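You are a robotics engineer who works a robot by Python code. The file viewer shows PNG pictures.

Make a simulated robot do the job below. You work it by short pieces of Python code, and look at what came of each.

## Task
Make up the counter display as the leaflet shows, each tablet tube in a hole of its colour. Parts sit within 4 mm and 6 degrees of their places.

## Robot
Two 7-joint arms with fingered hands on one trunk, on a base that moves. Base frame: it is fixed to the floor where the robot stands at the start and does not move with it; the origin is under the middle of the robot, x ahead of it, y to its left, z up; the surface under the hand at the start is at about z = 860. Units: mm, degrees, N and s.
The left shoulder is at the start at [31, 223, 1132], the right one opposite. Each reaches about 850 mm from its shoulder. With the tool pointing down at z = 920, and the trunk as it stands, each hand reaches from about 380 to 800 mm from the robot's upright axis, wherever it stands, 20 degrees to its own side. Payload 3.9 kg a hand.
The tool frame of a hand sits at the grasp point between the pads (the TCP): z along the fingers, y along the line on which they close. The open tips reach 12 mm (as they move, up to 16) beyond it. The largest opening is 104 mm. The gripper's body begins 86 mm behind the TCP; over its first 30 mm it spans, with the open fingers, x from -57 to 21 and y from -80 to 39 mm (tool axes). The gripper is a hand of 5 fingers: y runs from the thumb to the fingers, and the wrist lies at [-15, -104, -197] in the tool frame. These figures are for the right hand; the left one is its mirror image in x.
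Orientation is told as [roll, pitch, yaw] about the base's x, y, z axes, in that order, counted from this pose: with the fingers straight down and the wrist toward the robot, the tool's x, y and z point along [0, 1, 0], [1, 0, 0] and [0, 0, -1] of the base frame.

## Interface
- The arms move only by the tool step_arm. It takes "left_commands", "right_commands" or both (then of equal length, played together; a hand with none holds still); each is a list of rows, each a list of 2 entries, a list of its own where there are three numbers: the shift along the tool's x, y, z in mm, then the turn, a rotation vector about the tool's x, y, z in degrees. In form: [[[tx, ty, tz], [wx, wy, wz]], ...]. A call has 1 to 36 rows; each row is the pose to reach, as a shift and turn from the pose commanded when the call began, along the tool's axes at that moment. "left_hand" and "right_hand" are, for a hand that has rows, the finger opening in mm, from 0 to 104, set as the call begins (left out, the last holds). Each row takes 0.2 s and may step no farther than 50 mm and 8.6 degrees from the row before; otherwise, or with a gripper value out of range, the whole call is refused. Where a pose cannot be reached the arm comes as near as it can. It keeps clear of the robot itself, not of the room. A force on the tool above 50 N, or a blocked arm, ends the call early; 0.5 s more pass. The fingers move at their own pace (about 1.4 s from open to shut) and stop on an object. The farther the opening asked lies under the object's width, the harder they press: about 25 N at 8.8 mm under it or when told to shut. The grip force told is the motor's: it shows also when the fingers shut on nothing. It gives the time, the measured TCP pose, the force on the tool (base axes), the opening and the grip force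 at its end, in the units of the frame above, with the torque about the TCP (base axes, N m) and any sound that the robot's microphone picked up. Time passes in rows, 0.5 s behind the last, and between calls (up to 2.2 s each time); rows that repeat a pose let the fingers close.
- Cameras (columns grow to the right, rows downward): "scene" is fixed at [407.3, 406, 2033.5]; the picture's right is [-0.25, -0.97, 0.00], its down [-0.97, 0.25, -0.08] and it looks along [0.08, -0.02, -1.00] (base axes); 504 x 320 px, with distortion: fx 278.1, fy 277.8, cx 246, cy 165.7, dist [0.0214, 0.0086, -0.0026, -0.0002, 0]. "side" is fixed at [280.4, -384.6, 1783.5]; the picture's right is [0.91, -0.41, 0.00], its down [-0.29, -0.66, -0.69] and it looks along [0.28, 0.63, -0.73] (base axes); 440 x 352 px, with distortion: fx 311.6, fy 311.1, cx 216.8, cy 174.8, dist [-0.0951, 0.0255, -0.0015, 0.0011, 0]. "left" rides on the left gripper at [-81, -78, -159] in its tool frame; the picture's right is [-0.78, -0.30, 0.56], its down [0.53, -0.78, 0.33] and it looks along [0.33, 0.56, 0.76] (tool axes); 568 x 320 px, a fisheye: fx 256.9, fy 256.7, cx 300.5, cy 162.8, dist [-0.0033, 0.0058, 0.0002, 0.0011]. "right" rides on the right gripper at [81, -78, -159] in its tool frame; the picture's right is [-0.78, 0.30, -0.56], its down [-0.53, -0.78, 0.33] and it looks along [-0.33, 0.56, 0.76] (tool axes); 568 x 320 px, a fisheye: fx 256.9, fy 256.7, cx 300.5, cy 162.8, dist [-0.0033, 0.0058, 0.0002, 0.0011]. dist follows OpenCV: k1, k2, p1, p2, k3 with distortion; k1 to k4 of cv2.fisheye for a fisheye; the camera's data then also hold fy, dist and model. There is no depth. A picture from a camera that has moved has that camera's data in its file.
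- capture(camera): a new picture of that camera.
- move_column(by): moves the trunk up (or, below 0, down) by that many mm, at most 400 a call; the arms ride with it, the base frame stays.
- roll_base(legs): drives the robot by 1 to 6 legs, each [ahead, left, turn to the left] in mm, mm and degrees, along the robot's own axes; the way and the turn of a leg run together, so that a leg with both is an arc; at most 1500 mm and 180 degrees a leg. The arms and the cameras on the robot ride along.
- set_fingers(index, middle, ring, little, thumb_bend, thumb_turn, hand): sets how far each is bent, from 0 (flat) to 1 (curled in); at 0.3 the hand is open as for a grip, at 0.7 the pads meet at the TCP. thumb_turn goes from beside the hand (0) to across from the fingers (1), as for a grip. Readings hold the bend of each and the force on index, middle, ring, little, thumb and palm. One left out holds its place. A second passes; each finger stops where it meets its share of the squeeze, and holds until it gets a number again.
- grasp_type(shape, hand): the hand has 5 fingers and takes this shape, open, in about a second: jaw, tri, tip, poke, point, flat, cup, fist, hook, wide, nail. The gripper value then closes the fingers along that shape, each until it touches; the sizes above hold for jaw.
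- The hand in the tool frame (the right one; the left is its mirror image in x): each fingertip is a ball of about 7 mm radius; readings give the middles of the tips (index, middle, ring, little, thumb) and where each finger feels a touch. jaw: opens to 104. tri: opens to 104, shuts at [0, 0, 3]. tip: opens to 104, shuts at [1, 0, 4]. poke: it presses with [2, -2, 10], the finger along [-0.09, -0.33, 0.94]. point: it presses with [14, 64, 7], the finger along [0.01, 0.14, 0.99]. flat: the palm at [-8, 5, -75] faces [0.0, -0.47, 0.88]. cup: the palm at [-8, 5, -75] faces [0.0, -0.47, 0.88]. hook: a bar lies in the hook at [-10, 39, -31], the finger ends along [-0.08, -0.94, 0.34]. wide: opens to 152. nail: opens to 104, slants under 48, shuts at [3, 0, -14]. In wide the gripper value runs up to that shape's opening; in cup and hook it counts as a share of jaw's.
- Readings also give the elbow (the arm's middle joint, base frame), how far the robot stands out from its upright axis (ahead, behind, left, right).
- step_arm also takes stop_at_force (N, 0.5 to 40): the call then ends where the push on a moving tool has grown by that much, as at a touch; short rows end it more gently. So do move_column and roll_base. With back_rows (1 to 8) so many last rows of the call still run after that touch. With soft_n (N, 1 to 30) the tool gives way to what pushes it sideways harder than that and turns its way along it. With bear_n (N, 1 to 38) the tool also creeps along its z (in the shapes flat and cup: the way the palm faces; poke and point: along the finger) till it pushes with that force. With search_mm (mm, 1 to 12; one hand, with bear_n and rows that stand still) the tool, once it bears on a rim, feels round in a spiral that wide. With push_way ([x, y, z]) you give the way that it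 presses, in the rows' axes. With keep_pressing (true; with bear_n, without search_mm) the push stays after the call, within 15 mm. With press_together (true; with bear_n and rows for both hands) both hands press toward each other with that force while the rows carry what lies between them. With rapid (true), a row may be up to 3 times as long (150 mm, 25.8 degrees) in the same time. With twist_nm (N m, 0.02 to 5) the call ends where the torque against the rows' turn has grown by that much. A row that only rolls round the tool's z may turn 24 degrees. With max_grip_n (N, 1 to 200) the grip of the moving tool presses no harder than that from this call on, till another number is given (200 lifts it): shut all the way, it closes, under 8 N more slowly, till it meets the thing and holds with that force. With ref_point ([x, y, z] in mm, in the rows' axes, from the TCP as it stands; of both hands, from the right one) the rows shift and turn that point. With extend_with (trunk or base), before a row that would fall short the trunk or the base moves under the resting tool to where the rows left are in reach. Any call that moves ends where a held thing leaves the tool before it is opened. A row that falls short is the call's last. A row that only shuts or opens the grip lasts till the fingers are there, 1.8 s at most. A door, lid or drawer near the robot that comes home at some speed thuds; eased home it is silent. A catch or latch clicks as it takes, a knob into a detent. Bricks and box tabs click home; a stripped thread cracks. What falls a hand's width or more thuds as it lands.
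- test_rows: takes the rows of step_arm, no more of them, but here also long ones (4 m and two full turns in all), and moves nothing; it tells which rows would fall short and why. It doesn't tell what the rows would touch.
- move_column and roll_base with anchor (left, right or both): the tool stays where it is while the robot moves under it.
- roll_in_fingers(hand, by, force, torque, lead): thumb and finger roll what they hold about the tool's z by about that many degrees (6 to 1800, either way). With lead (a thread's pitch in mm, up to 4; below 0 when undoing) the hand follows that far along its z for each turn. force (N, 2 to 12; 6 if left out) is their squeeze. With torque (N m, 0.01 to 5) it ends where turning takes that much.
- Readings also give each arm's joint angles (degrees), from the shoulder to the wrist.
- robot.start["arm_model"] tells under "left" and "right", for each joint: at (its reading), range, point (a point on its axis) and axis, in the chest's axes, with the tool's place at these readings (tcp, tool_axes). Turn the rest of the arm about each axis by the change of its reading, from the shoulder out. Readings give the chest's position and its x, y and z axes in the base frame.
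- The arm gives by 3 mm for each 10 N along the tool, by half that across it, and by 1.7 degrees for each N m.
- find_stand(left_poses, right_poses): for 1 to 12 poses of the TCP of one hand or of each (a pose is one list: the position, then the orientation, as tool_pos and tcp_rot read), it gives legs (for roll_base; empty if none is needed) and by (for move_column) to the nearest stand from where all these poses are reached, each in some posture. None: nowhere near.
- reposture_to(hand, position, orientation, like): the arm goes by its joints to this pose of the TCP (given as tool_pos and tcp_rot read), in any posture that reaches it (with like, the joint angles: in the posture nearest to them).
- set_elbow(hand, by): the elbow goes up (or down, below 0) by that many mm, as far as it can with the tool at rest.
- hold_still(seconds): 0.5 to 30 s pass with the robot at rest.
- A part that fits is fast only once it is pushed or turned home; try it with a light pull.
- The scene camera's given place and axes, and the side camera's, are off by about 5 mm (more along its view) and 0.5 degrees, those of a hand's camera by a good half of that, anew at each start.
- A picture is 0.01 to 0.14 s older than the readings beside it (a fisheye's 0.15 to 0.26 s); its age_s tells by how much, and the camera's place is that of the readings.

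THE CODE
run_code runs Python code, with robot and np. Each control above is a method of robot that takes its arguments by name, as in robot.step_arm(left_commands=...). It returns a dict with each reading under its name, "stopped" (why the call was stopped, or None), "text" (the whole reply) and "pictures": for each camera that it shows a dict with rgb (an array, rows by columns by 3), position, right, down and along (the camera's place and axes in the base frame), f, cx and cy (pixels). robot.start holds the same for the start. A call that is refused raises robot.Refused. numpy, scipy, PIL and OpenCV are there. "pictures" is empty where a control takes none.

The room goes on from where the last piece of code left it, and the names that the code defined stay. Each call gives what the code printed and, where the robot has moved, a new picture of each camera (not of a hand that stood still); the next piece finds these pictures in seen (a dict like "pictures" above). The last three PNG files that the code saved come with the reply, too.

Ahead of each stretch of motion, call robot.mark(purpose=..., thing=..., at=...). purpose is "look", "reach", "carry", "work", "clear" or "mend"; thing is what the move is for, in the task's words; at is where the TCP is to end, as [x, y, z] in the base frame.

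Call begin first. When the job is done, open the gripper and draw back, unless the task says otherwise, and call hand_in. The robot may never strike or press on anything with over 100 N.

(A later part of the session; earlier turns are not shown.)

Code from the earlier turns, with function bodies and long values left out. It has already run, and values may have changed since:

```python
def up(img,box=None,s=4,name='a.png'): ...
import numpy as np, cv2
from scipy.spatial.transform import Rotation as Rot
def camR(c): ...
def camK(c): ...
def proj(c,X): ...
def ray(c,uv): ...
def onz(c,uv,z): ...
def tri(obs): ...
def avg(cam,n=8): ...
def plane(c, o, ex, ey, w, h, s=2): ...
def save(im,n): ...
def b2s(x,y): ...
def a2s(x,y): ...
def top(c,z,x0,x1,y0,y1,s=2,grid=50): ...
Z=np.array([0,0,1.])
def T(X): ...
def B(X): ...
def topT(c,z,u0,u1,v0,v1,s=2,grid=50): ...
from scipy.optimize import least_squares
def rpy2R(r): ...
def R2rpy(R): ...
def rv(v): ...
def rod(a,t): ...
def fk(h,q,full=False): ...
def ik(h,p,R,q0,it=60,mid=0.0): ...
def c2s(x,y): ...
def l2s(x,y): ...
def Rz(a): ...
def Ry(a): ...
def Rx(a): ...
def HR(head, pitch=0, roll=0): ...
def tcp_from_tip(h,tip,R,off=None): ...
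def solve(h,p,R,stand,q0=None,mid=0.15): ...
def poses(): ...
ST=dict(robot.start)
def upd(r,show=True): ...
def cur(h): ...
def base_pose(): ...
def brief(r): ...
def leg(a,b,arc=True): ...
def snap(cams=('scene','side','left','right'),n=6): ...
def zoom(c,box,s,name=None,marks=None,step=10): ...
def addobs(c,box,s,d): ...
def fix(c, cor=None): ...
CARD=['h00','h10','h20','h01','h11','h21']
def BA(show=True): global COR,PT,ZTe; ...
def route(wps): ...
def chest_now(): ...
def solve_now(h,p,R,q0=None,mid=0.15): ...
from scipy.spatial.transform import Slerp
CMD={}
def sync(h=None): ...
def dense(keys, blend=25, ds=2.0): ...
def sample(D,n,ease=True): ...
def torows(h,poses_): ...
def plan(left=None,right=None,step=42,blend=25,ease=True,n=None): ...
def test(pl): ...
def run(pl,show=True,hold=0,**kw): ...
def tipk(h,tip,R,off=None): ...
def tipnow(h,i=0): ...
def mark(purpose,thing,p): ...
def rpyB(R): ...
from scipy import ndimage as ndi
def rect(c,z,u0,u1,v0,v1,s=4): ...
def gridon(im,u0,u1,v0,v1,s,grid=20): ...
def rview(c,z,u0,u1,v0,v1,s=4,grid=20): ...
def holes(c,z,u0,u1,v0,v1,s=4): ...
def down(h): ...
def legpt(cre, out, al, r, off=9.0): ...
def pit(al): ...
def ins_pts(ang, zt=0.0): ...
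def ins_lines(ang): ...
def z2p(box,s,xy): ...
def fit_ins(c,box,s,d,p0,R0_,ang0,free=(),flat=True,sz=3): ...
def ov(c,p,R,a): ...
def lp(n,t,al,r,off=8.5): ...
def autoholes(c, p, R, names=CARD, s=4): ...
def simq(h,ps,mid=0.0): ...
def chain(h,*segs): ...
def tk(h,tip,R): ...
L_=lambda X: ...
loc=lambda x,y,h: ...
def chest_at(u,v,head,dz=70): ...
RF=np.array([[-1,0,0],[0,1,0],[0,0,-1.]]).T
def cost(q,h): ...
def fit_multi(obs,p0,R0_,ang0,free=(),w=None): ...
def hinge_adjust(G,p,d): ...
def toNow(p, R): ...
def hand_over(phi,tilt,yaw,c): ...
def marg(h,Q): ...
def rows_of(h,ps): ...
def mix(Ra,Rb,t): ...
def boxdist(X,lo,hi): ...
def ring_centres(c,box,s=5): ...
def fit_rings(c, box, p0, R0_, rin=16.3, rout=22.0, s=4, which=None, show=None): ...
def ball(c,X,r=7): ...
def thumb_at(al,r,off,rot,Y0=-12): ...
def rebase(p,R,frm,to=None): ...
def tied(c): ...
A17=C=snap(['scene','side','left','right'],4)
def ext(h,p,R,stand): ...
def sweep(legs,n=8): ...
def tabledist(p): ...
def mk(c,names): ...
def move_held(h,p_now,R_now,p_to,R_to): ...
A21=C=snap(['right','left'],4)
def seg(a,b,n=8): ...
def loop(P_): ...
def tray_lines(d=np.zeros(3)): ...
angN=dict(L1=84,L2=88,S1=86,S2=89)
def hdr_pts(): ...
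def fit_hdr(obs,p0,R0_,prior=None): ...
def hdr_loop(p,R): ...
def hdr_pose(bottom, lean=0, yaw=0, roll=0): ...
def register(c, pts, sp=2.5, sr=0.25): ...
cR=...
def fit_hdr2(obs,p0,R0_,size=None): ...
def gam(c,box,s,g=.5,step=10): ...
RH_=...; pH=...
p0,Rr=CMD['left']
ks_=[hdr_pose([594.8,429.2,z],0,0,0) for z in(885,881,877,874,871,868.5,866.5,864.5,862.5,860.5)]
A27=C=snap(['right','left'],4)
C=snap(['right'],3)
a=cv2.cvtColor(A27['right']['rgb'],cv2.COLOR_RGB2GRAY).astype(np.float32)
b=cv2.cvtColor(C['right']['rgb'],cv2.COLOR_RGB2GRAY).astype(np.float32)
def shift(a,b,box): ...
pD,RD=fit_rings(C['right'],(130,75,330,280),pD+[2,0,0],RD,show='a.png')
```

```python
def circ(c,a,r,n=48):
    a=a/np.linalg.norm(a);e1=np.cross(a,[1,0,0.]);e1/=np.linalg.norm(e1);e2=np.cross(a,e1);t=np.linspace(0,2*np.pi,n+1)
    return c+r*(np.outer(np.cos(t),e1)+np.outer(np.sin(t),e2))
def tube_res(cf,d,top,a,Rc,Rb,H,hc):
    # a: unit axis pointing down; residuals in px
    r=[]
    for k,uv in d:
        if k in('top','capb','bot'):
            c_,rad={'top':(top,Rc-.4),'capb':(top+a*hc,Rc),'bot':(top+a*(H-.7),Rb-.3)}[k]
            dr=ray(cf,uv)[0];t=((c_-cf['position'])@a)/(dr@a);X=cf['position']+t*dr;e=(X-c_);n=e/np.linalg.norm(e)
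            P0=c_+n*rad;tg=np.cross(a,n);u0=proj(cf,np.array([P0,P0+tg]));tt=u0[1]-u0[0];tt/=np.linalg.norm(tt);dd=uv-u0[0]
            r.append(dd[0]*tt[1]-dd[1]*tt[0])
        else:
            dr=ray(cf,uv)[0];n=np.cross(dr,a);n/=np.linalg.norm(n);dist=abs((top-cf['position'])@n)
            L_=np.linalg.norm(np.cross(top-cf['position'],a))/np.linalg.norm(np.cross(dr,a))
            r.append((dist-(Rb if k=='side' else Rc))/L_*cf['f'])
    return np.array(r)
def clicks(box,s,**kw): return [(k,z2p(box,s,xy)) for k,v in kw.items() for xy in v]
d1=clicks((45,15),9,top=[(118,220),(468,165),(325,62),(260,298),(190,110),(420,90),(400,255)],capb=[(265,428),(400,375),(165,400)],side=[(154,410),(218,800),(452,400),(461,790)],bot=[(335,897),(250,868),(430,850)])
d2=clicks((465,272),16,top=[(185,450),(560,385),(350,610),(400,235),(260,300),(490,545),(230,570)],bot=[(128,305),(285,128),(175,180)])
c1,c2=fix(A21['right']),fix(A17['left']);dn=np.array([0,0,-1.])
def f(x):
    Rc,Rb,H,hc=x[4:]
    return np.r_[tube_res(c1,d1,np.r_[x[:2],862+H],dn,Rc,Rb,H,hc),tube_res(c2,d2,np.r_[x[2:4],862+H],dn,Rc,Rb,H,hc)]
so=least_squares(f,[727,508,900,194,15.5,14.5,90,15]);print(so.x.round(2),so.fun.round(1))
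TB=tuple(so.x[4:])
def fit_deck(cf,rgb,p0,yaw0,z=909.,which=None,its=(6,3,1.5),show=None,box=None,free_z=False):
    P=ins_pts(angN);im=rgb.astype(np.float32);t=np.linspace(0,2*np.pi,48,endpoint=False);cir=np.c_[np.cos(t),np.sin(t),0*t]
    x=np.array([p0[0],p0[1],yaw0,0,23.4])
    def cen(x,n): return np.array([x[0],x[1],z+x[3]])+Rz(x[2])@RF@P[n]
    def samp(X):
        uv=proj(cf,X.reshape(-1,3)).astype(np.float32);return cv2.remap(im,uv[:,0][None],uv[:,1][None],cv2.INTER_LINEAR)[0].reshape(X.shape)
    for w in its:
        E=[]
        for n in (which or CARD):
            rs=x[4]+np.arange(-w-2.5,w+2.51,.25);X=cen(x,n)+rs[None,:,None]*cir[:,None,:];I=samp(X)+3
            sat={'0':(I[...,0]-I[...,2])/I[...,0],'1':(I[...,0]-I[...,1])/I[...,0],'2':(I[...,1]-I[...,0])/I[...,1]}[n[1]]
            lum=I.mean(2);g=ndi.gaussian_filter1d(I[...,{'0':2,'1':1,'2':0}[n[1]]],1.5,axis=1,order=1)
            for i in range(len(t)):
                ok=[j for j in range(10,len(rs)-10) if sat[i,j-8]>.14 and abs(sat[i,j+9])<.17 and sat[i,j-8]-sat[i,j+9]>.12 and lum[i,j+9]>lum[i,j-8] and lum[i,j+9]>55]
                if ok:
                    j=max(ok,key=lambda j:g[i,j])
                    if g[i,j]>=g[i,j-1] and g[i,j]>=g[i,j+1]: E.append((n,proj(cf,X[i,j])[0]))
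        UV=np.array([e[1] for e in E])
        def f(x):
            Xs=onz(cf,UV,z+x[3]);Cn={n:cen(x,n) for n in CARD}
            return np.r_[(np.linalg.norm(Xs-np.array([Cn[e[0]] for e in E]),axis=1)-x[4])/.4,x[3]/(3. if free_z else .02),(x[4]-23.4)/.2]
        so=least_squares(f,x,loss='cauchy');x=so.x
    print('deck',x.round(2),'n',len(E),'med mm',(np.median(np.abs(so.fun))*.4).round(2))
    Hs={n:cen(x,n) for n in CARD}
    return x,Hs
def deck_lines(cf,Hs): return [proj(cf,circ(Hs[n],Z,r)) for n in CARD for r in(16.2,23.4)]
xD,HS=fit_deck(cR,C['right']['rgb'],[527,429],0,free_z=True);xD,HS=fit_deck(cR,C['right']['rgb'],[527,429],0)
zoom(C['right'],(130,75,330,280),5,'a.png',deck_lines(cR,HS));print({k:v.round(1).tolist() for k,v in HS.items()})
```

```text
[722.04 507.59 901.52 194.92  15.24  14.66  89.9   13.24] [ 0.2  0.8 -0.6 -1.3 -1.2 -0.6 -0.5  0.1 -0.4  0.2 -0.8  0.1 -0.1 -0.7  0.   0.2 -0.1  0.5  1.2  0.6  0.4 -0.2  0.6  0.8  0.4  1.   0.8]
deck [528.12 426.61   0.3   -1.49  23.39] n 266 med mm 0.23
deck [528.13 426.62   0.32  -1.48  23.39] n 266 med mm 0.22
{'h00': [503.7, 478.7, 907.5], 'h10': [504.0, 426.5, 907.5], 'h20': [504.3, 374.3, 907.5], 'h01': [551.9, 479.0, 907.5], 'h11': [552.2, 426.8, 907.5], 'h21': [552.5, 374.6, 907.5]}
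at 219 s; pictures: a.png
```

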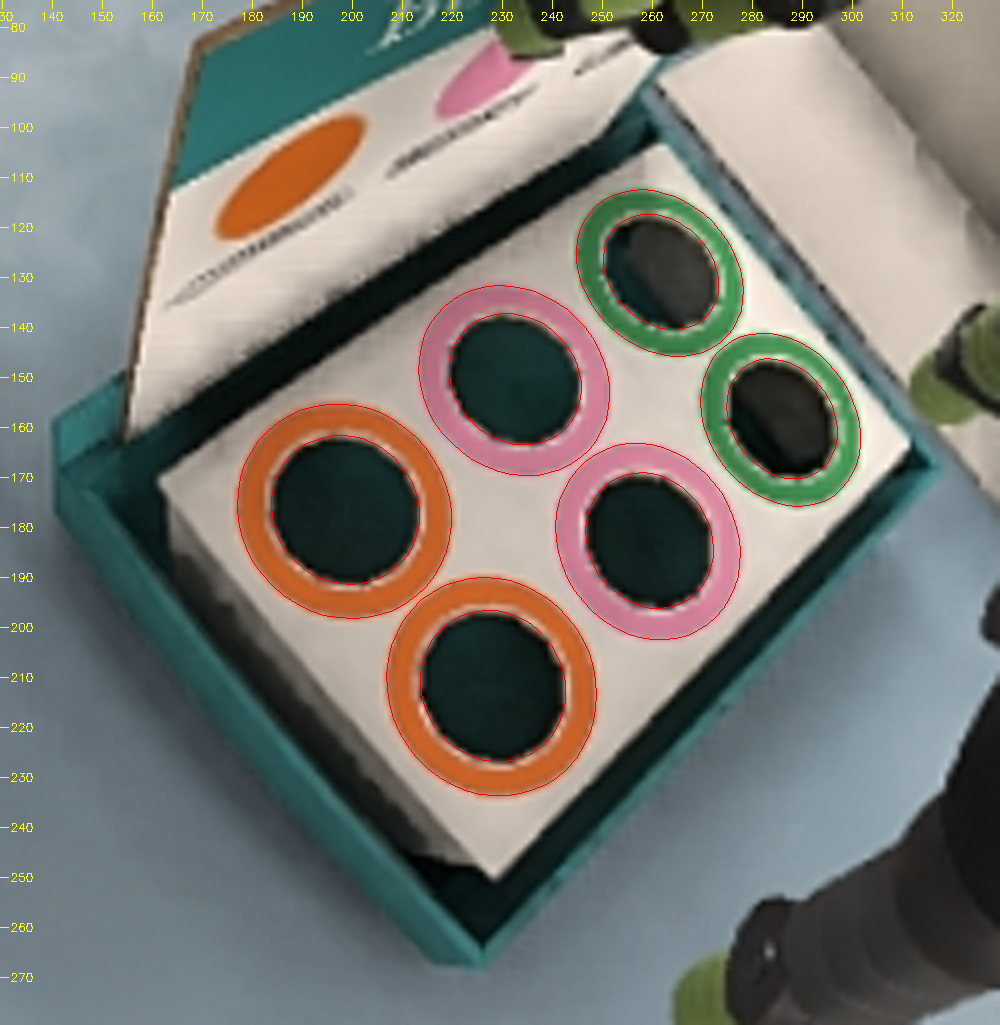

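```python
TUB=dict(green1=(900.5,194.5),pink2=(751.5,211.3),pink1=(817.5,544.8),orange1=(726.5,508.3),orange2=(367.5,300.6),green2=(542.5,-187))
ZG=945.
for h,n,hd,pt in[('left','green1',262,0),('left','green1',262,-5),('left','pink2',255,0),('left','pink2',250,-5),('left','orange1',240,0),('right','pink1',290,0),('right','orange2',255,0),('right','orange2',255,-6)]:
    q,e,er,m,pts=solve_now(h,np.r_[TUB[n],ZG],HR(hd,pt),q0=[70,45,-50,80,65,-70,15]);print(h,n,hd,pt,q.round(),round(e+er,1),round(m))
for n in('h20','h10','h00'):
  for hd,pt in((260,0),(260,-5),(252,0),(252,-5)):
    for z in(948,1140):
        q,e,er,m,pts=solve_now('left',np.r_[HS[n][:2],z],HR(hd,pt),q0=[70,45,-50,80,65,-70,15]);print(n,hd,pt,z,q.round(),round(e+er,1),round(m))
```

```text
left green1 262 0 [ 68.  36. -58.  70.  45. -68.  36.] 0.0 47
left green1 262 -5 [ 65.  38. -57.  75.  40. -65.  40.] 0.0 50
left pink2 255 0 [ 72.  18. -63.  61.  42. -68.  39.] 0.0 41
left pink2 250 -5 [ 69.  21. -62.  67.  39. -64.  36.] 0.0 44
left orange1 240 0 [ 65.  30. -76. 126.  36. -92.  71.] 0.0 18
right pink1 290 0 [ 69.   9. -84. 118.  37. -89.  68.] 0.0 26
right orange2 255 0 [ 70.  30. -57.  59.  48. -64.  24.] 0.0 51
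right orange2 255 -6 [ 66.  33. -56.  66.  43. -60.  29.] 0.0 55
h20 260 0 948 [ 76. -16. -74.  49.  32. -80.  68.] 0.0 7
h20 260 0 1140 [100. -18. -72.  43.  51. -89.  61.] 0.0 5
h20 260 -5 948 [ 73. -15. -74.  54.  25. -81.  71.] 0.0 8
h20 260 -5 1140 [ 98. -16. -74.  50.  47. -89.  66.] 0.0 7
h20 252 0 948 [ 76. -13. -74.  53.  34. -77.  61.] 0.0 10
h20 252 0 1140 [ 99. -15. -72.  47.  54. -86.  55.] 0.0 8
h20 252 -5 948 [ 73. -12. -74.  58.  27. -77.  65.] 0.0 11
h20 252 -5 1140 [ 98. -13. -73.  54.  49. -85.  60.] 0.0 10
h10 260 0 948 [ 74. -14. -77.  62.  32. -88.  76.] 0.0 9
h10 260 0 1140 [101. -15. -77.  57.  56. -94.  72.] 0.0 8
h10 260 -5 948 [ 72. -14. -77.  66.  24. -89.  78.] 0.0 9
h10 260 -5 1140 [100. -14. -77.  62.  51. -95.  76.] 0.0 9
h10 252 0 948 [ 74. -11. -77.  65.  33. -84.  70.] 0.0 12
h10 252 0 1140 [101. -13. -76.  60.  58. -91.  66.] 0.0 10
h10 252 -5 948 [ 72. -10. -77.  70.  26. -84.  72.] 0.0 13
h10 252 -5 1140 [ 99. -11. -77.  66.  53. -90.  70.] 0.0 12
h00 260 0 948 [ 74. -14. -80.  72.  32. -94.  83.] 0.0 9
h00 260 0 1140 [104. -15. -80.  67.  61. -98.  82.] 0.0 8
h00 260 -5 948 [ 71. -14. -79.  74.  24. -96.  84.] 0.0 9
h00 260 -5 1140 [103. -14. -80.  71.  56. -99.  85.] 0.0 9
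h00 252 0 948 [ 74. -11. -80.  75.  33. -90.  77.] 0.0 12
h00 252 0 1140 [103. -12. -79.  70.  62. -94.  76.] 0.0 11
h00 252 -5 948 [ 70. -11. -79.  78.  25. -91.  78.] 0.0 12
h00 252 -5 1140 [102. -11. -79.  75.  57. -94.  79.] 0.0 12
at 219 s; pictures: none, as the robot has not moved
```

```python
def P3(xy,z): return np.array([xy[0],xy[1],z],float)
def trow(h,keys): 
    r=robot.test_rows(**{h+'_commands':torows(h,keys)});print(h,r['text'].split('\n')[0][:500])
p0,Rr=CMD['left']
for hd in(258,250):
    seqL=[(p0+Z*50,Rr),(P3((750,330),1060),HR(220)),(P3(TUB['green1'],1000),HR(255)),(P3(TUB['green1'],ZG),HR(255)),(P3(TUB['green1'],1020),HR(255)),(P3((680,390),1140),HR(hd)),(P3(HS['h20'],1140),HR(hd)),(P3(HS['h20'],948),HR(hd)),(P3(HS['h20'],1070),HR(hd)),(P3((650,390),1080),HR(hd)),(P3(TUB['pink2'],1000),HR(250)),(P3(TUB['pink2'],ZG),HR(250)),(P3((680,390),1140),HR(hd)),(P3(HS['h10'],1140),HR(hd)),(P3(HS['h10'],948),HR(hd)),(P3(HS['h10'],1070),HR(hd)),(P3(TUB['orange1'],1060),HR(245)),(P3(TUB['orange1'],ZG),HR(245)),(P3((620,570),1020),HR(hd)),(P3(HS['h00'],1020),HR(hd)),(P3(HS['h00'],948),HR(hd))]
    trow('left',seqL)
seqR=[(P3((600,575),1060),HR(295)),(P3(TUB['pink1'],1000),HR(300)),(P3(TUB['pink1'],ZG),HR(300)),(P3(TUB['pink1'],1070),HR(300)),(P3((560,570),1070),HR(280)),(P3(HS['h11'],1020),HR(272)),(P3(HS['h11'],948),HR(272)),(P3(HS['h11'],1000),HR(272)),(P3(TUB['orange2'],1000),HR(255)),(P3(TUB['orange2'],ZG),HR(255)),(P3(TUB['orange2'],1070),HR(255)),(P3(HS['h01'],1070),HR(272)),(P3(HS['h01'],948),HR(272))]
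trow('right',seqR)
```

```text
left left hand would fall short: row 8 (row 8: the arm would meet the other arm; short by 4.0 mm and 0.0 degrees; another posture of the arm reaches the last pose; with extend_with the robot looks for a place from which the rows are in reach)
left every row is in reach
right every row is in reach
at 219 s; pictures: scene, side
```

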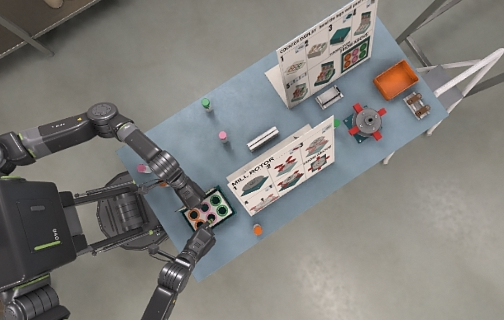

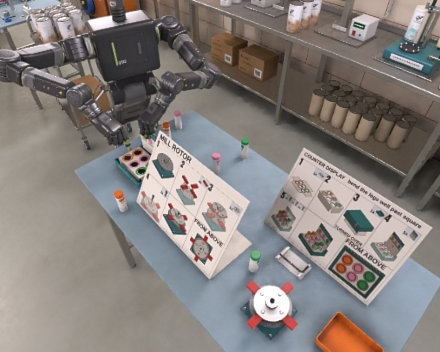

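```python
ZG=947.
mark('reach','pink tube',P3(TUB['pink1'],ZG))
r=upd(robot.grasp_type(shape='tri',hand='right'),False)
p0,Rr=CMD['left']
PL=[(p0,Rr)]*3+[(p0+Z*d,Rr) for d in(4,14,32)]
CM=CMD['left'];CMD['left']=PL[-1]
kl=[(p0+Z*62,Rr),(P3((740,340),1062),HR(215,-2)),(P3(TUB['green1'],1012),HR(255)),(P3(TUB['green1'],ZG),HR(255))]
D=dense([CMD['left']]+kl,30);n=19
v=np.minimum(1,np.minimum((np.arange(n)+2.)/3,(n-np.arange(n)-.4)/3.5));x=np.cumsum(v)/v.sum()*D[0][-1];sl=Slerp(D[0],D[2])
PL+=[(np.array([np.interp(a,D[0],D[1][:,i]) for i in range(3)]),sl(min(a,D[0][-1])).as_matrix()) for a in x];CMD['left']=CM
kr=[(P3((530,575),1050),HR(293)),(P3((640,590),1055),HR(297)),(P3(TUB['pink1'],1012),HR(300)),(P3(TUB['pink1'],ZG),HR(300))]
PR=[CMD['right']]*5+plan(right=kr,n=20,blend=30)['right']
pl={'left':PL,'right':PR};test(pl)
print(max(np.linalg.norm(a[0]-b[0]) for a,b in zip(PL,PL[1:])),[p.round().tolist() for p,R in PR[5::2]])
mark('reach','green tube and pink tube',P3(TUB['green1'],ZG))
r=run(pl,left_hand=56,right_hand=56,hold=1)
A28=C=snap(['right','left','scene'],3)
def tube_lines(cf,top,a=np.array([0,0,-1.])):
    Rc,Rb,H,hc=TB;return [proj(cf,circ(top,a,Rc)),proj(cf,circ(top+a*hc,a,Rc)),proj(cf,circ(top+a*H,a,Rb))]
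BXL=(260,150,400,290);BXR=(200,150,340,290)
zoom(C['left'],BXL,7,'a.png',tube_lines(fix(tied(C['left'])),P3(TUB['green1'],951)));zoom(C['right'],BXR,7,'b.png',tube_lines(fix(tied(C['right'])),P3(TUB['pink1'],951)))
print(ST['left_fingertips'],ST['right_fingertips'])
```

```text
25 rows: every row is in reach
left fingertips at the last pose, as now bent (base frame): [[779.0, 474.0, 939.0], [797.0, 474.0, 940.0], [811.0, 484.0, 1009.0], [823.0, 486.0, 1013.0], [788.0, 485.0, 941.0]]
right fingertips at the last pose, as now bent (base frame): [[643.0, 749.0, 945.0], [628.0, 738.0, 944.0], [572.0, 766.0, 1003.0], [564.0, 758.0, 1009.0], [549.0, 819.0, 946.0]]
29.607302807239876 [[484.0, 477.0, 1013.0], [503.0, 518.0, 1028.0], [526.0, 563.0, 1045.0], [571.0, 581.0, 1052.0], [625.0, 587.0, 1054.0], [677.0, 581.0, 1046.0], [728.0, 568.0, 1034.0], [779.0, 555.0, 1021.0], [815.0, 545.0, 997.0], [818.0, 545.0, 953.0]]
t=228.5 stopped=None base=[ 795.6  894.4 -104.4]
left p=[901.5 195.5 942.6] hpr=[-105.4    0.3    0.6] F=[-0.2  0.6  0.2] w=55.2 ff=[0.1, 0.0, 0.0, 0.0, 0.0, 0.1] q=[ 65.  35. -53.  70.  46. -68.  26.]
right p=[814.8 545.6 947.7] hpr=[-60.    0.1   0.3] F=[0.1 0.2 0.4] w=55.5 ff=[0.0, 0.0, 0.1, 0.1, 0.1, 0.0] q=[ 106.    8. -114.  119.   50.  -54.   87.]
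left joints allow a turn about the tool's z of: [60.0, -90.0]
right joints allow a turn about the tool's z of: [110.0, -30.0]
[[-9.5, 34.9, 4.2], [9.0, 34.2, 4.7], [24.4, -7.2, -54.9], [36.7, -7.7, -62.0], [0.4, -36.3, 2.7]] [[7.4, 34.7, 4.2], [-8.8, 35.4, 3.3], [-24.5, -6.9, -54.6], [-36.1, -8.3, -61.7], [-0.1, -34.9, 2.4]]
at 229 s; pictures: scene, right, left, side, a.png, b.png
```

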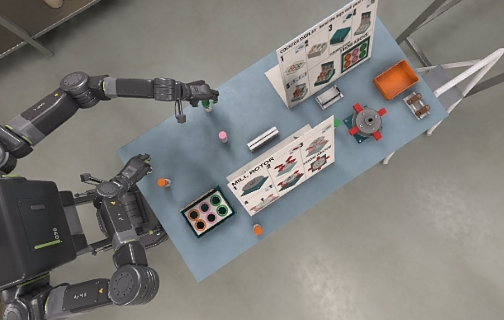

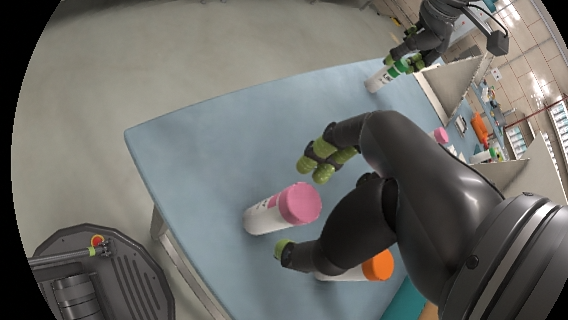

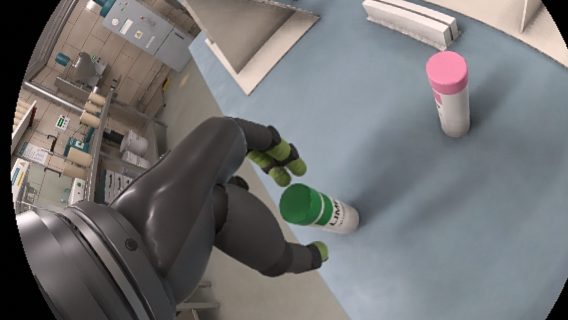

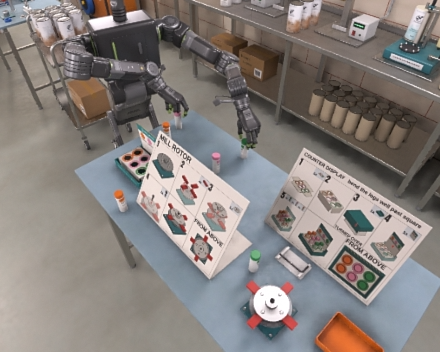

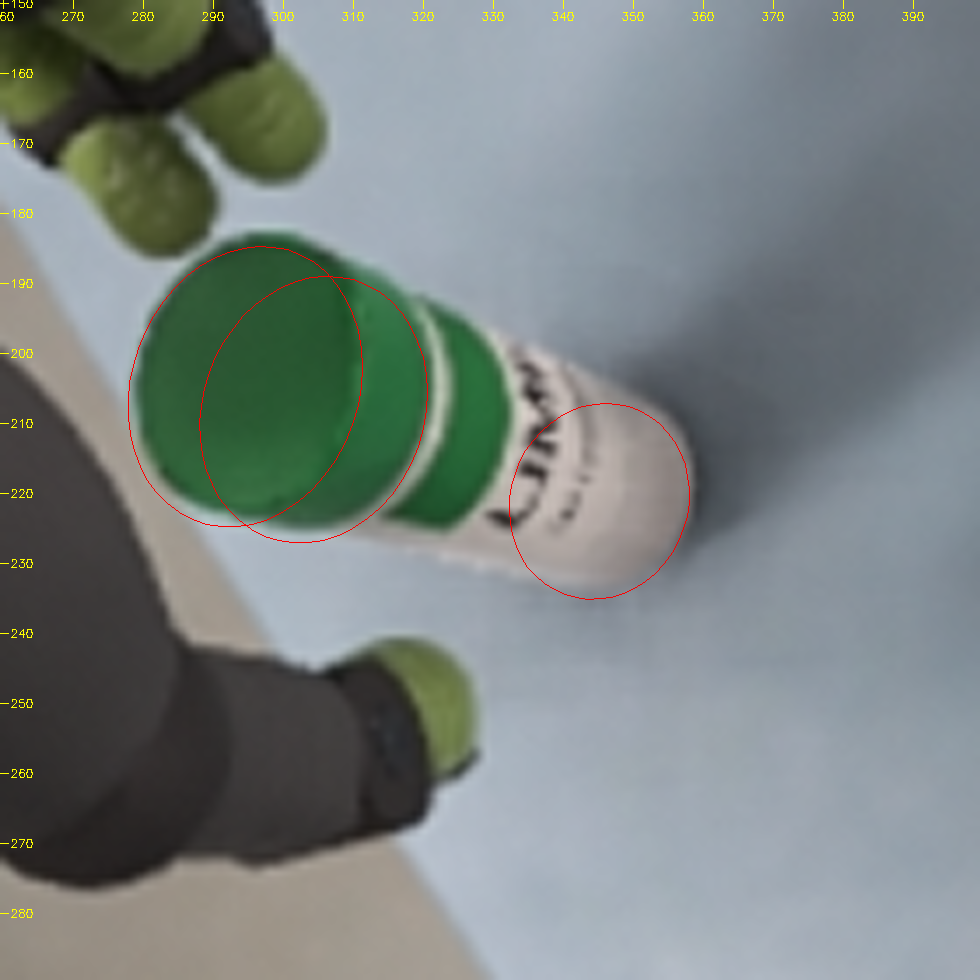

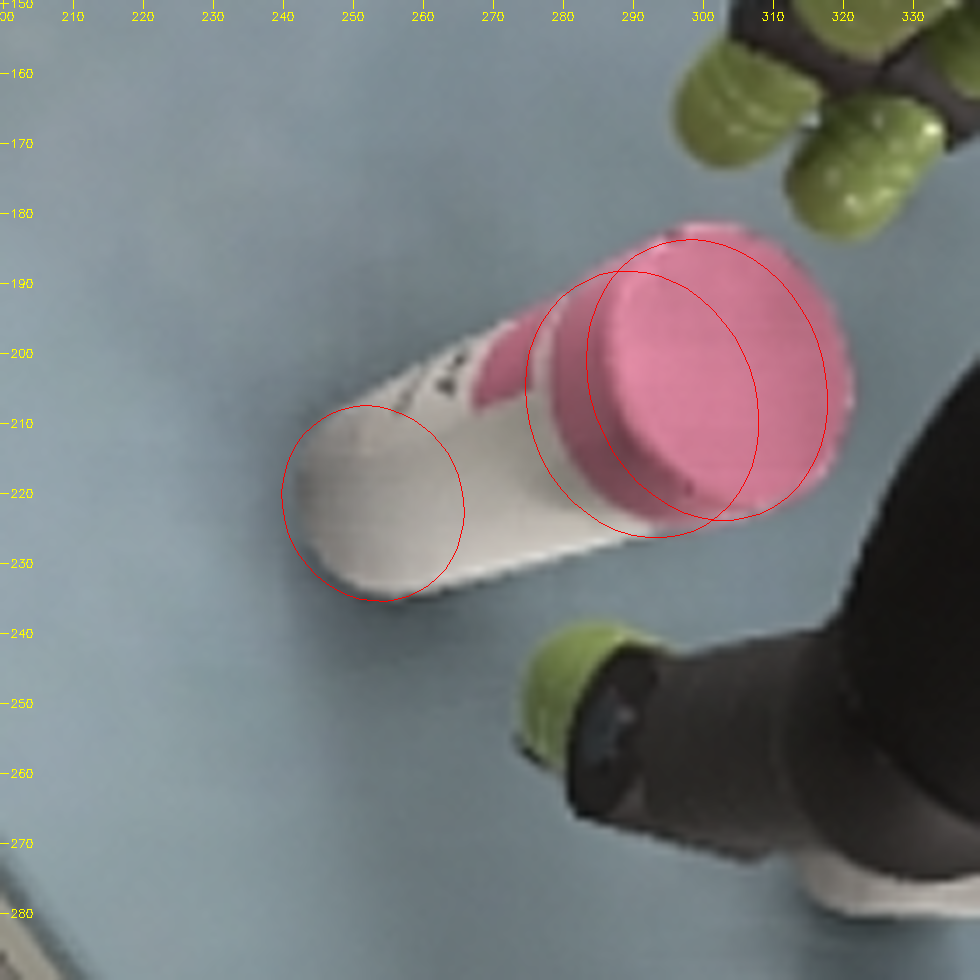

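```python
def tube_edges(cf,top,a,parts):
    Rc,Rb,H,hc=TB;cam=cf['position'];w=cam-top;w=w-a*(w@a);dist=np.linalg.norm(w);w/=dist;s_=np.cross(a,w);out=[]
    def add(k,X,T_,inside):
        u=proj(cf,np.array([X,X+T_*.5,inside]));t=u[1]-u[0];t/=np.linalg.norm(t);n=np.array([t[1],-t[0]])
        if n@(u[2]-u[0])>0:n=-n
        out.append((k,u[0],n,X))
    for th in np.radians(np.arange(-75,76,7.5)):
        e=np.cos(th)*w+np.sin(th)*s_;tg=np.cross(a,e)
        if 'top' in parts: add('top',top-e*(Rc-.4),tg,top)
        if 'capb' in parts and abs(th)<1.1: add('capb',top+a*hc+e*Rc,tg,top+e*Rc)
        if 'bot' in parts: add('bot',top+a*(H-.7)+e*(Rb-.3),tg,top+a*(H-.7))
    al=np.arccos(Rb/dist)
    if 'side' in parts:
        for sg in(1,-1):
            e=np.cos(al)*w+sg*np.sin(al)*s_
            for z in np.arange(hc+14,H-3,3.): add('side',top+a*z+e*Rb,a,top+a*z)
    return out
def fit_tube(cf,rgb,top0,a0=np.array([0,0,-1.]),sa=.01,sp=5,parts=('top','capb','bot','side'),ws=(5,3,2,1.5),keep=None,verbose=True):
    im=rgb.astype(np.float32);x=np.zeros(5);e1=np.cross(a0,[1,0,0.]);e1/=np.linalg.norm(e1);e2=np.cross(a0,e1)
    def unp(x): a=a0+np.radians(x[3])*e1+np.radians(x[4])*e2;return top0+x[:3],a/np.linalg.norm(a)
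    for w in ws:
        d=[]
        for k,u,n,X in tube_edges(cf,*unp(x),parts):
            if keep is not None and not keep(k,u,X): continue
            ts=np.arange(-w-2,w+2.01,.25);t=np.array([n[1],-n[0]])
            I=np.mean([cv2.remap(im,(u[0]+ts*n[0]+o*t[0]).astype(np.float32)[None],(u[1]+ts*n[1]+o*t[1]).astype(np.float32)[None],cv2.INTER_CUBIC)[0] for o in(-1,0,1)],0)
            g=np.linalg.norm(ndi.gaussian_filter1d(I,2,axis=0,order=1),axis=1);gg=g[8:-8]*np.exp(-.5*(ts[8:-8]/(1.3*w))**2);j=8+np.argmax(gg)
            if g[j]>1.5 and g[j]>=g[j-1] and g[j]>=g[j+1]: d.append((k,u+ts[j]*n))
        f=lambda x:np.r_[tube_res(cf,d,*unp(x),*TB)/.35,x[:3]/sp,x[3:]/sa]
        so=least_squares(f,x,loss='cauchy');x=so.x
    top,a=unp(x)
    if verbose: print('tube top',top.round(1),'bottom',(top+a*TB[2]).round(1),'n',len(d),'med px',(np.median(np.abs(so.fun[:-5]))*.35).round(2))
    return top,a,d
def show_tube(c,cf,box,s,top,a,d,name=None,extra=[]):
    im=zoom(c,box,s,None,tube_lines(cf,top,a)+extra,step=20)
    for k,u in d: cv2.circle(im,tuple(int(round(t)) for t in (u-box[:2]+.5)*s-.5),2,(0,255,255),-1)
    if name: save(im,name)
    return im
OFF={}
for h,n,bx,nm in(('left','green1',BXL,'a.png'),('right','pink1',BXR,'b.png')):
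    cf=fix(tied(C[h]));top,a,d=fit_tube(cf,C[h]['rgb'],P3(TUB[n],951),sa=.4);p,R=cur(h);OFF[h]=(top-p)@R;print(h,'top in tool',OFF[h].round(1),(a@R).round(3))
    show_tube(C[h],cf,bx,7,top,a,d,nm,[ball(tied(C[h]),tipnow(h,i)) for i in(0,1,4)])
```

```text
tube top [898.8 194.4 952.2] bottom [898.5 194.6 862.3] n 73 med px 0.22
left top in tool [-2.2  1.7 -9.6] [-0.01  0.    1.  ]
tube top [817.7 544.  955.2] bottom [817.7 544.7 865.3] n 80 med px 0.06
right top in tool [ 1.7  2.8 -7.5] [-0.   -0.01  1.  ]
at 229 s; pictures: a.png, b.png
```

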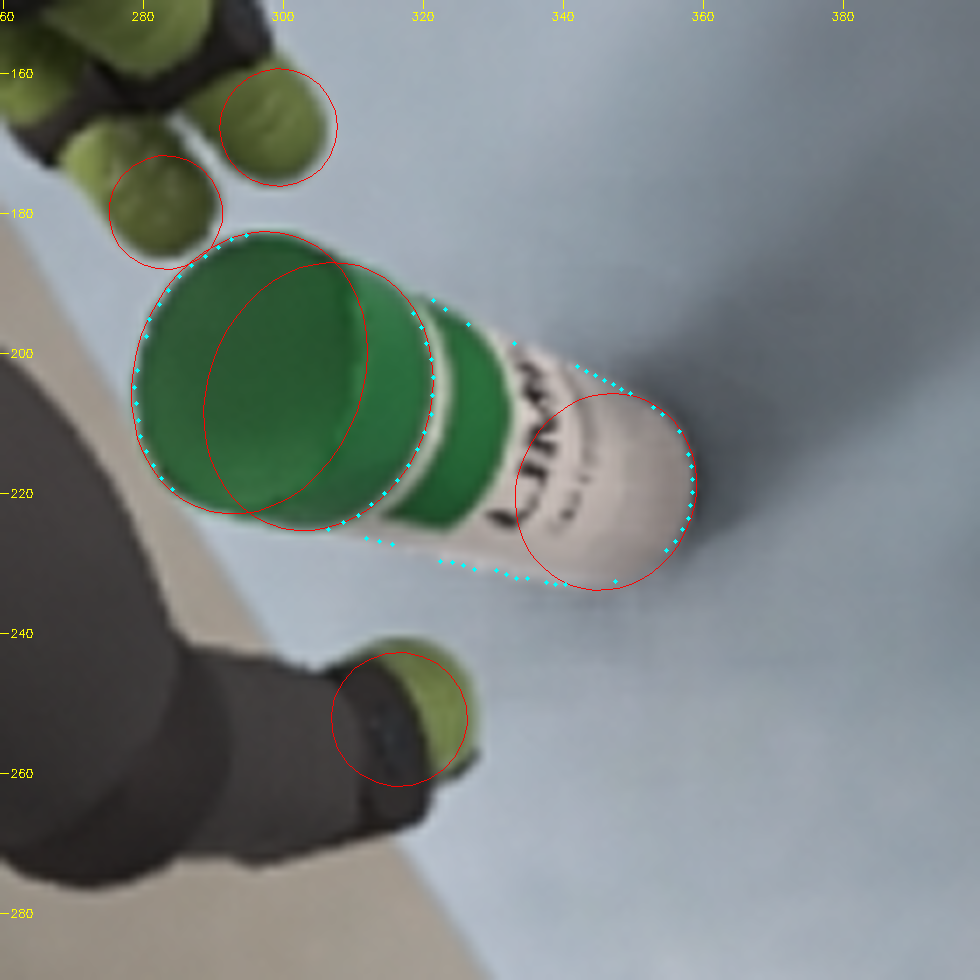

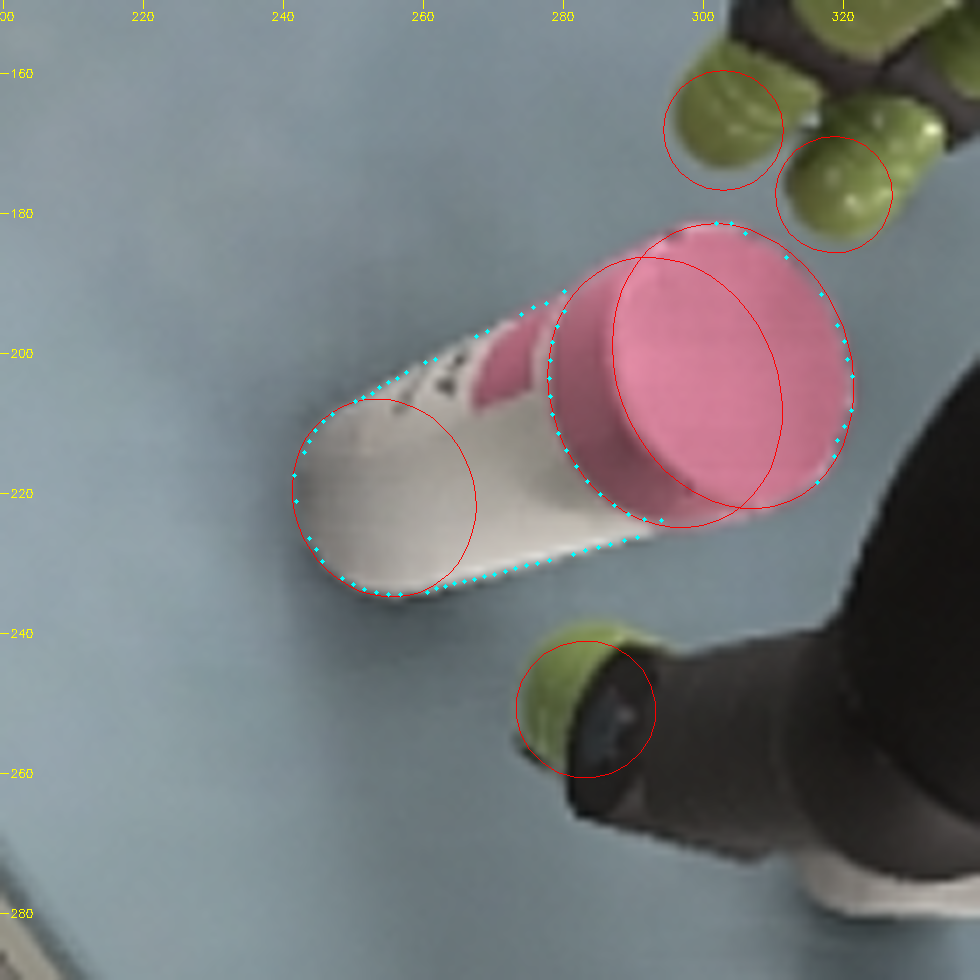

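```python
pl={}
for h,o in(('left',[-2,.5,-5]),('right',[1,1.7,-1.5])):
    p0,Rr=CMD[h];pl[h]=[(p0+Rr@np.array(o,float),Rr)]*7
r=run(pl,left_hand=15,right_hand=15,max_grip_n=12)
print(ST['left_fingertips'],ST['right_fingertips'])
C=snap(['right','left'],2)
GT={}
for h,n,bx,nm in(('left','green1',BXL,'a.png'),('right','pink1',BXR,'b.png')):
    cf=fix(tied(C[h]));p,R=cur(h);top,a,d=fit_tube(cf,C[h]['rgb'],p+R@[0,.8,-5],sa=3);GT[h]=((top-p)@R,a@R);print(h,'top in tool',GT[h][0].round(1),(a@R).round(3))
    show_tube(C[h],cf,bx,7,top,a,d,nm)
```

```text
t=230.4 stopped=None base=[ 795.6  894.4 -104.4]
left p=[898.4 194.5 947.6] hpr=[-105.4    0.3    0.6] F=[ 0.6 -0.2 -0.1] w=24.9 ff=[3.8, 5.6, 0.1, 0.1, 8.7, 0.0] q=[ 66.  35. -53.  70.  46. -69.  26.]
right p=[816.8 542.6 950.6] hpr=[-60.2   0.    0.2] F=[0.  0.4 1. ] w=21.5 ff=[5.6, 3.7, 0.0, 0.1, 10.1, 0.0] q=[ 106.    7. -114.  119.   51.  -54.   86.]
left_mean force: [0.01, 0.03, 0.13]
left_touch: [[-5.5, 14.0, 4.3], [5.5, 13.2, 3.9], -, -, [1.8, -16.2, 3.3]]
right_mean force: [0.01, 0.3, 0.67]
right_touch: [[8.7, 13.6, 4.7], [-7.4, 12.9, 4.6], -, -, [0.6, -15.4, 3.3]]
left joints allow a turn about the tool's z of: [60.0, -90.0]
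right joints allow a turn about the tool's z of: [110.0, -30.0]
[[-9.5, 18.0, 3.9], [7.9, 19.2, 4.1], [24.9, -6.6, -63.5], [35.7, -7.0, -69.1], [-0.3, -21.3, 2.7]] [[8.8, 17.4, 4.5], [-8.8, 16.6, 3.5], [-25.4, -7.4, -63.4], [-35.4, -8.4, -69.0], [-0.5, -21.2, 2.7]]
tube top [898.9 195.3 953.2] bottom [897.9 195.8 863.3] n 77 med px 0.09
left top in tool [ 0.4 -0.9 -5.6] [-0.02  0.    1.  ]
tube top [817.9 544.3 957.3] bottom [818.4 544.4 867.4] n 76 med px 0.07
right top in tool [ 1.8 -0.9 -6.7] [0. 0. 1.]
at 230 s; pictures: scene, right, left, side, a.png, b.png
```

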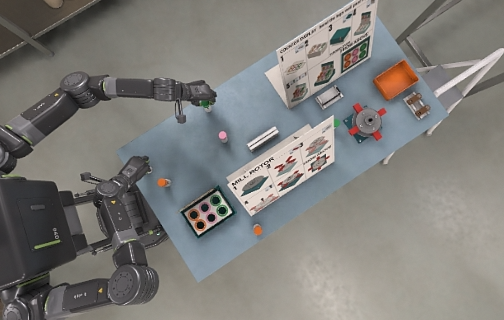

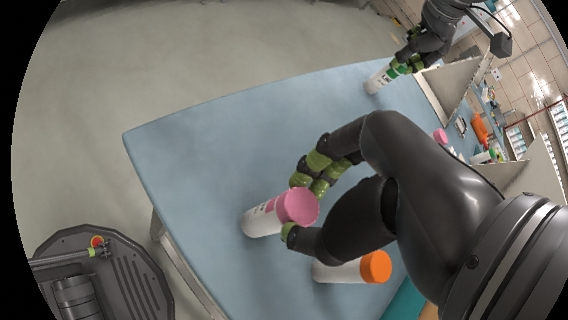

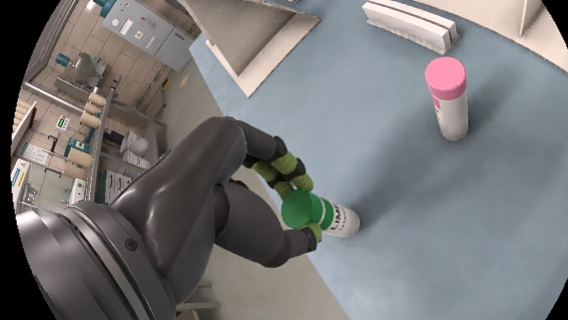

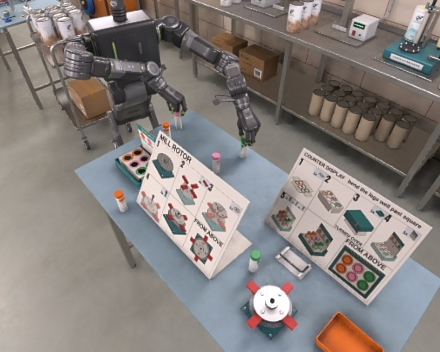

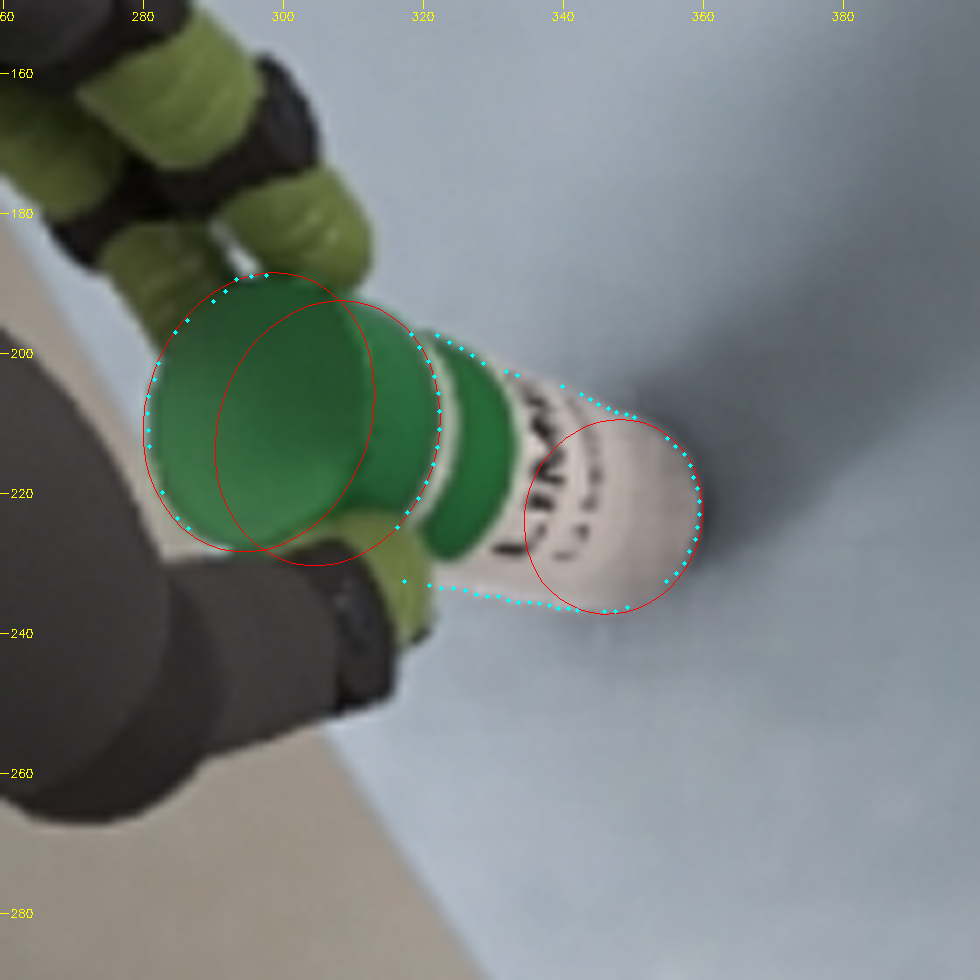

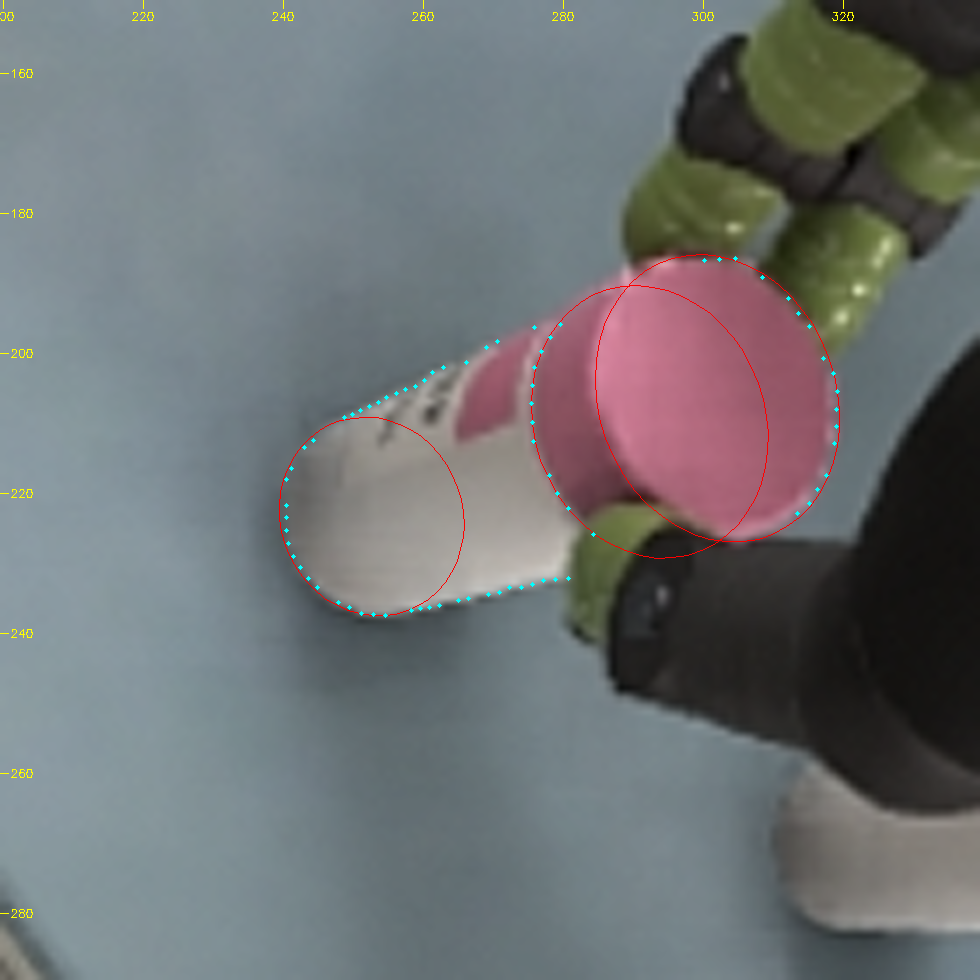

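```python
ZGR=dict(left=947.6,right=950.)
def tube_pose(h,bottom,hd):
    # tool pose that puts the held tube upright with its bottom at 'bottom'
    tt,at=GT[h];R=HR(hd);aw=R@at;ax=np.cross(aw,-Z);R=rv(np.degrees(ax))@R
    return np.array(bottom,float)-R@(tt+at*TB[2]),R
pR,RR_=CMD['right'];pL,RL=CMD['left']
kend=tube_pose('right',P3(HS['h11'],921),273)
kr=[(pR+Z*45,RR_),(P3((770,570),1062),HR(296)),(P3((620,585),1062),HR(282)),(P3((553,545),1048),HR(274)),(kend[0]+[0,8,32],kend[1]),kend]
kl=[(pL+Z*75,RL),(P3((770,320),1128),HR(256))]
pl=plan(left=kl,right=kr,step=32,blend=28);test(pl)
print([p.round().tolist() for p,R in pl['right']])
mark('carry','pink tube',kend[0]-Z*57)
r=run(pl,hold=1)
A29=C=snap(['right','left'],4)
def look(h,hole,C,name='a.png',z=908.5,box=None,s=6):
    c=C[h];cf=fix(tied(c));p,R=cur(h)
    top,a,d=fit_tube(cf,c['rgb'],p+R@GT[h][0],R@GT[h][1],sa=2,sp=2)
    print('in tool',((top-p)@R).round(1),(a@R).round(3),'before',GT[h][0].round(1),GT[h][1].round(3))
    x,Hs=fit_deck(cf,c['rgb'],xD[:2],xD[2],z=z,free_z=True,its=(7,5,3,1.5))
    bot=top+a*TB[2];print('bottom-hole',(bot-Hs[hole]).round(1),'lean deg',np.degrees(a[:2]).round(1),'view',((bot-cf['position'])[:2]/(cf['position']-bot)[2]).round(2))
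    box=box or((170,140,350,300) if h=='right' else(250,140,430,300))
    show_tube(c,cf,box,s,top,a,d,name,deck_lines(cf,Hs));return top,a,Hs,cf
top,a,Hs,cf=look('right','h11',C)
zoom(C['right'],(210,180,300,260),12,'b.png')
```

```text
19 rows: every row is in reach
left fingertips at the last pose, as now bent (base frame): [[614.0, 535.0, 1119.0], [632.0, 537.0, 1119.0], [646.0, 562.0, 1186.0], [657.0, 563.0, 1192.0], [620.0, 575.0, 1120.0]]
right fingertips at the last pose, as now bent (base frame): [[395.0, 567.0, 999.0], [378.0, 561.0, 1000.0], [354.0, 577.0, 1067.0], [343.0, 574.0, 1072.0], [372.0, 600.0, 1001.0]]
[[819.0, 544.0, 958.0], [818.0, 544.0, 981.0], [809.0, 549.0, 1007.0], [793.0, 558.0, 1030.0], [775.0, 566.0, 1052.0], [751.0, 572.0, 1062.0], [721.0, 575.0, 1062.0], [692.0, 578.0, 1062.0], [662.0, 581.0, 1062.0], [633.0, 583.0, 1062.0], [605.0, 576.0, 1059.0], [580.0, 561.0, 1054.0], [559.0, 543.0, 1049.0], [552.0, 517.0, 1045.0], [552.0, 487.0, 1042.0], [551.0, 458.0, 1039.0], [551.0, 435.0, 1027.0], [550.0, 427.0, 1011.0], [550.0, 426.0, 1004.0]]
t=235.3 stopped=None base=[ 795.6  894.4 -104.4]
left p=[ 766.   319.5 1122.7] hpr=[-104.3    0.3    0.7] F=[-0.2 -0.2  0.1] w=24.8 ff=[4.7, 6.6, 0.1, 0.0, 10.2, 0.1] q=[  81.   24.  -53.   92.   47. -101.   49.]
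right p=[ 549.3  425.6 1006.7] hpr=[-87.2   0.1   0. ] F=[-0.7 -0.4 -0.7] w=21.8 ff=[6.5, 5.2, 0.0, 0.0, 11.5, 0.1] q=[ 113.   39. -118.  107.   69.  -49.   62.]
left_touch: [[-5.9, 14.2, 3.8], [5.7, 14.2, 4.4], -, -, [-0.8, -16.9, 1.8]]
right_touch: [[7.3, 13.0, 3.8], [-6.8, 12.9, 3.2], -, -, [0.1, -16.0, 2.9]]
left joints allow a turn about the tool's z of: [120.0, -110.0]
right joints allow a turn about the tool's z of: [150.0, -180.0]
tube top [ 550.4  425.7 1012. ] bottom [549.5 427.1 922.1] n 64 med px 0.07
in tool [ 1.1 -0.1 -5.3] [-0.01 -0.01  1.  ] before [ 1.8 -0.9 -6.7] [0. 0. 1.]
deck [529.98 427.81   0.1    1.2   23.41] n 118 med mm 0.19
bottom-hole [-4.6 -0.8 12.4] lean deg [-0.6  0.8] view [-0.32 -0.34]
at 235 s; pictures: scene, right, left, side, a.png, b.png
```

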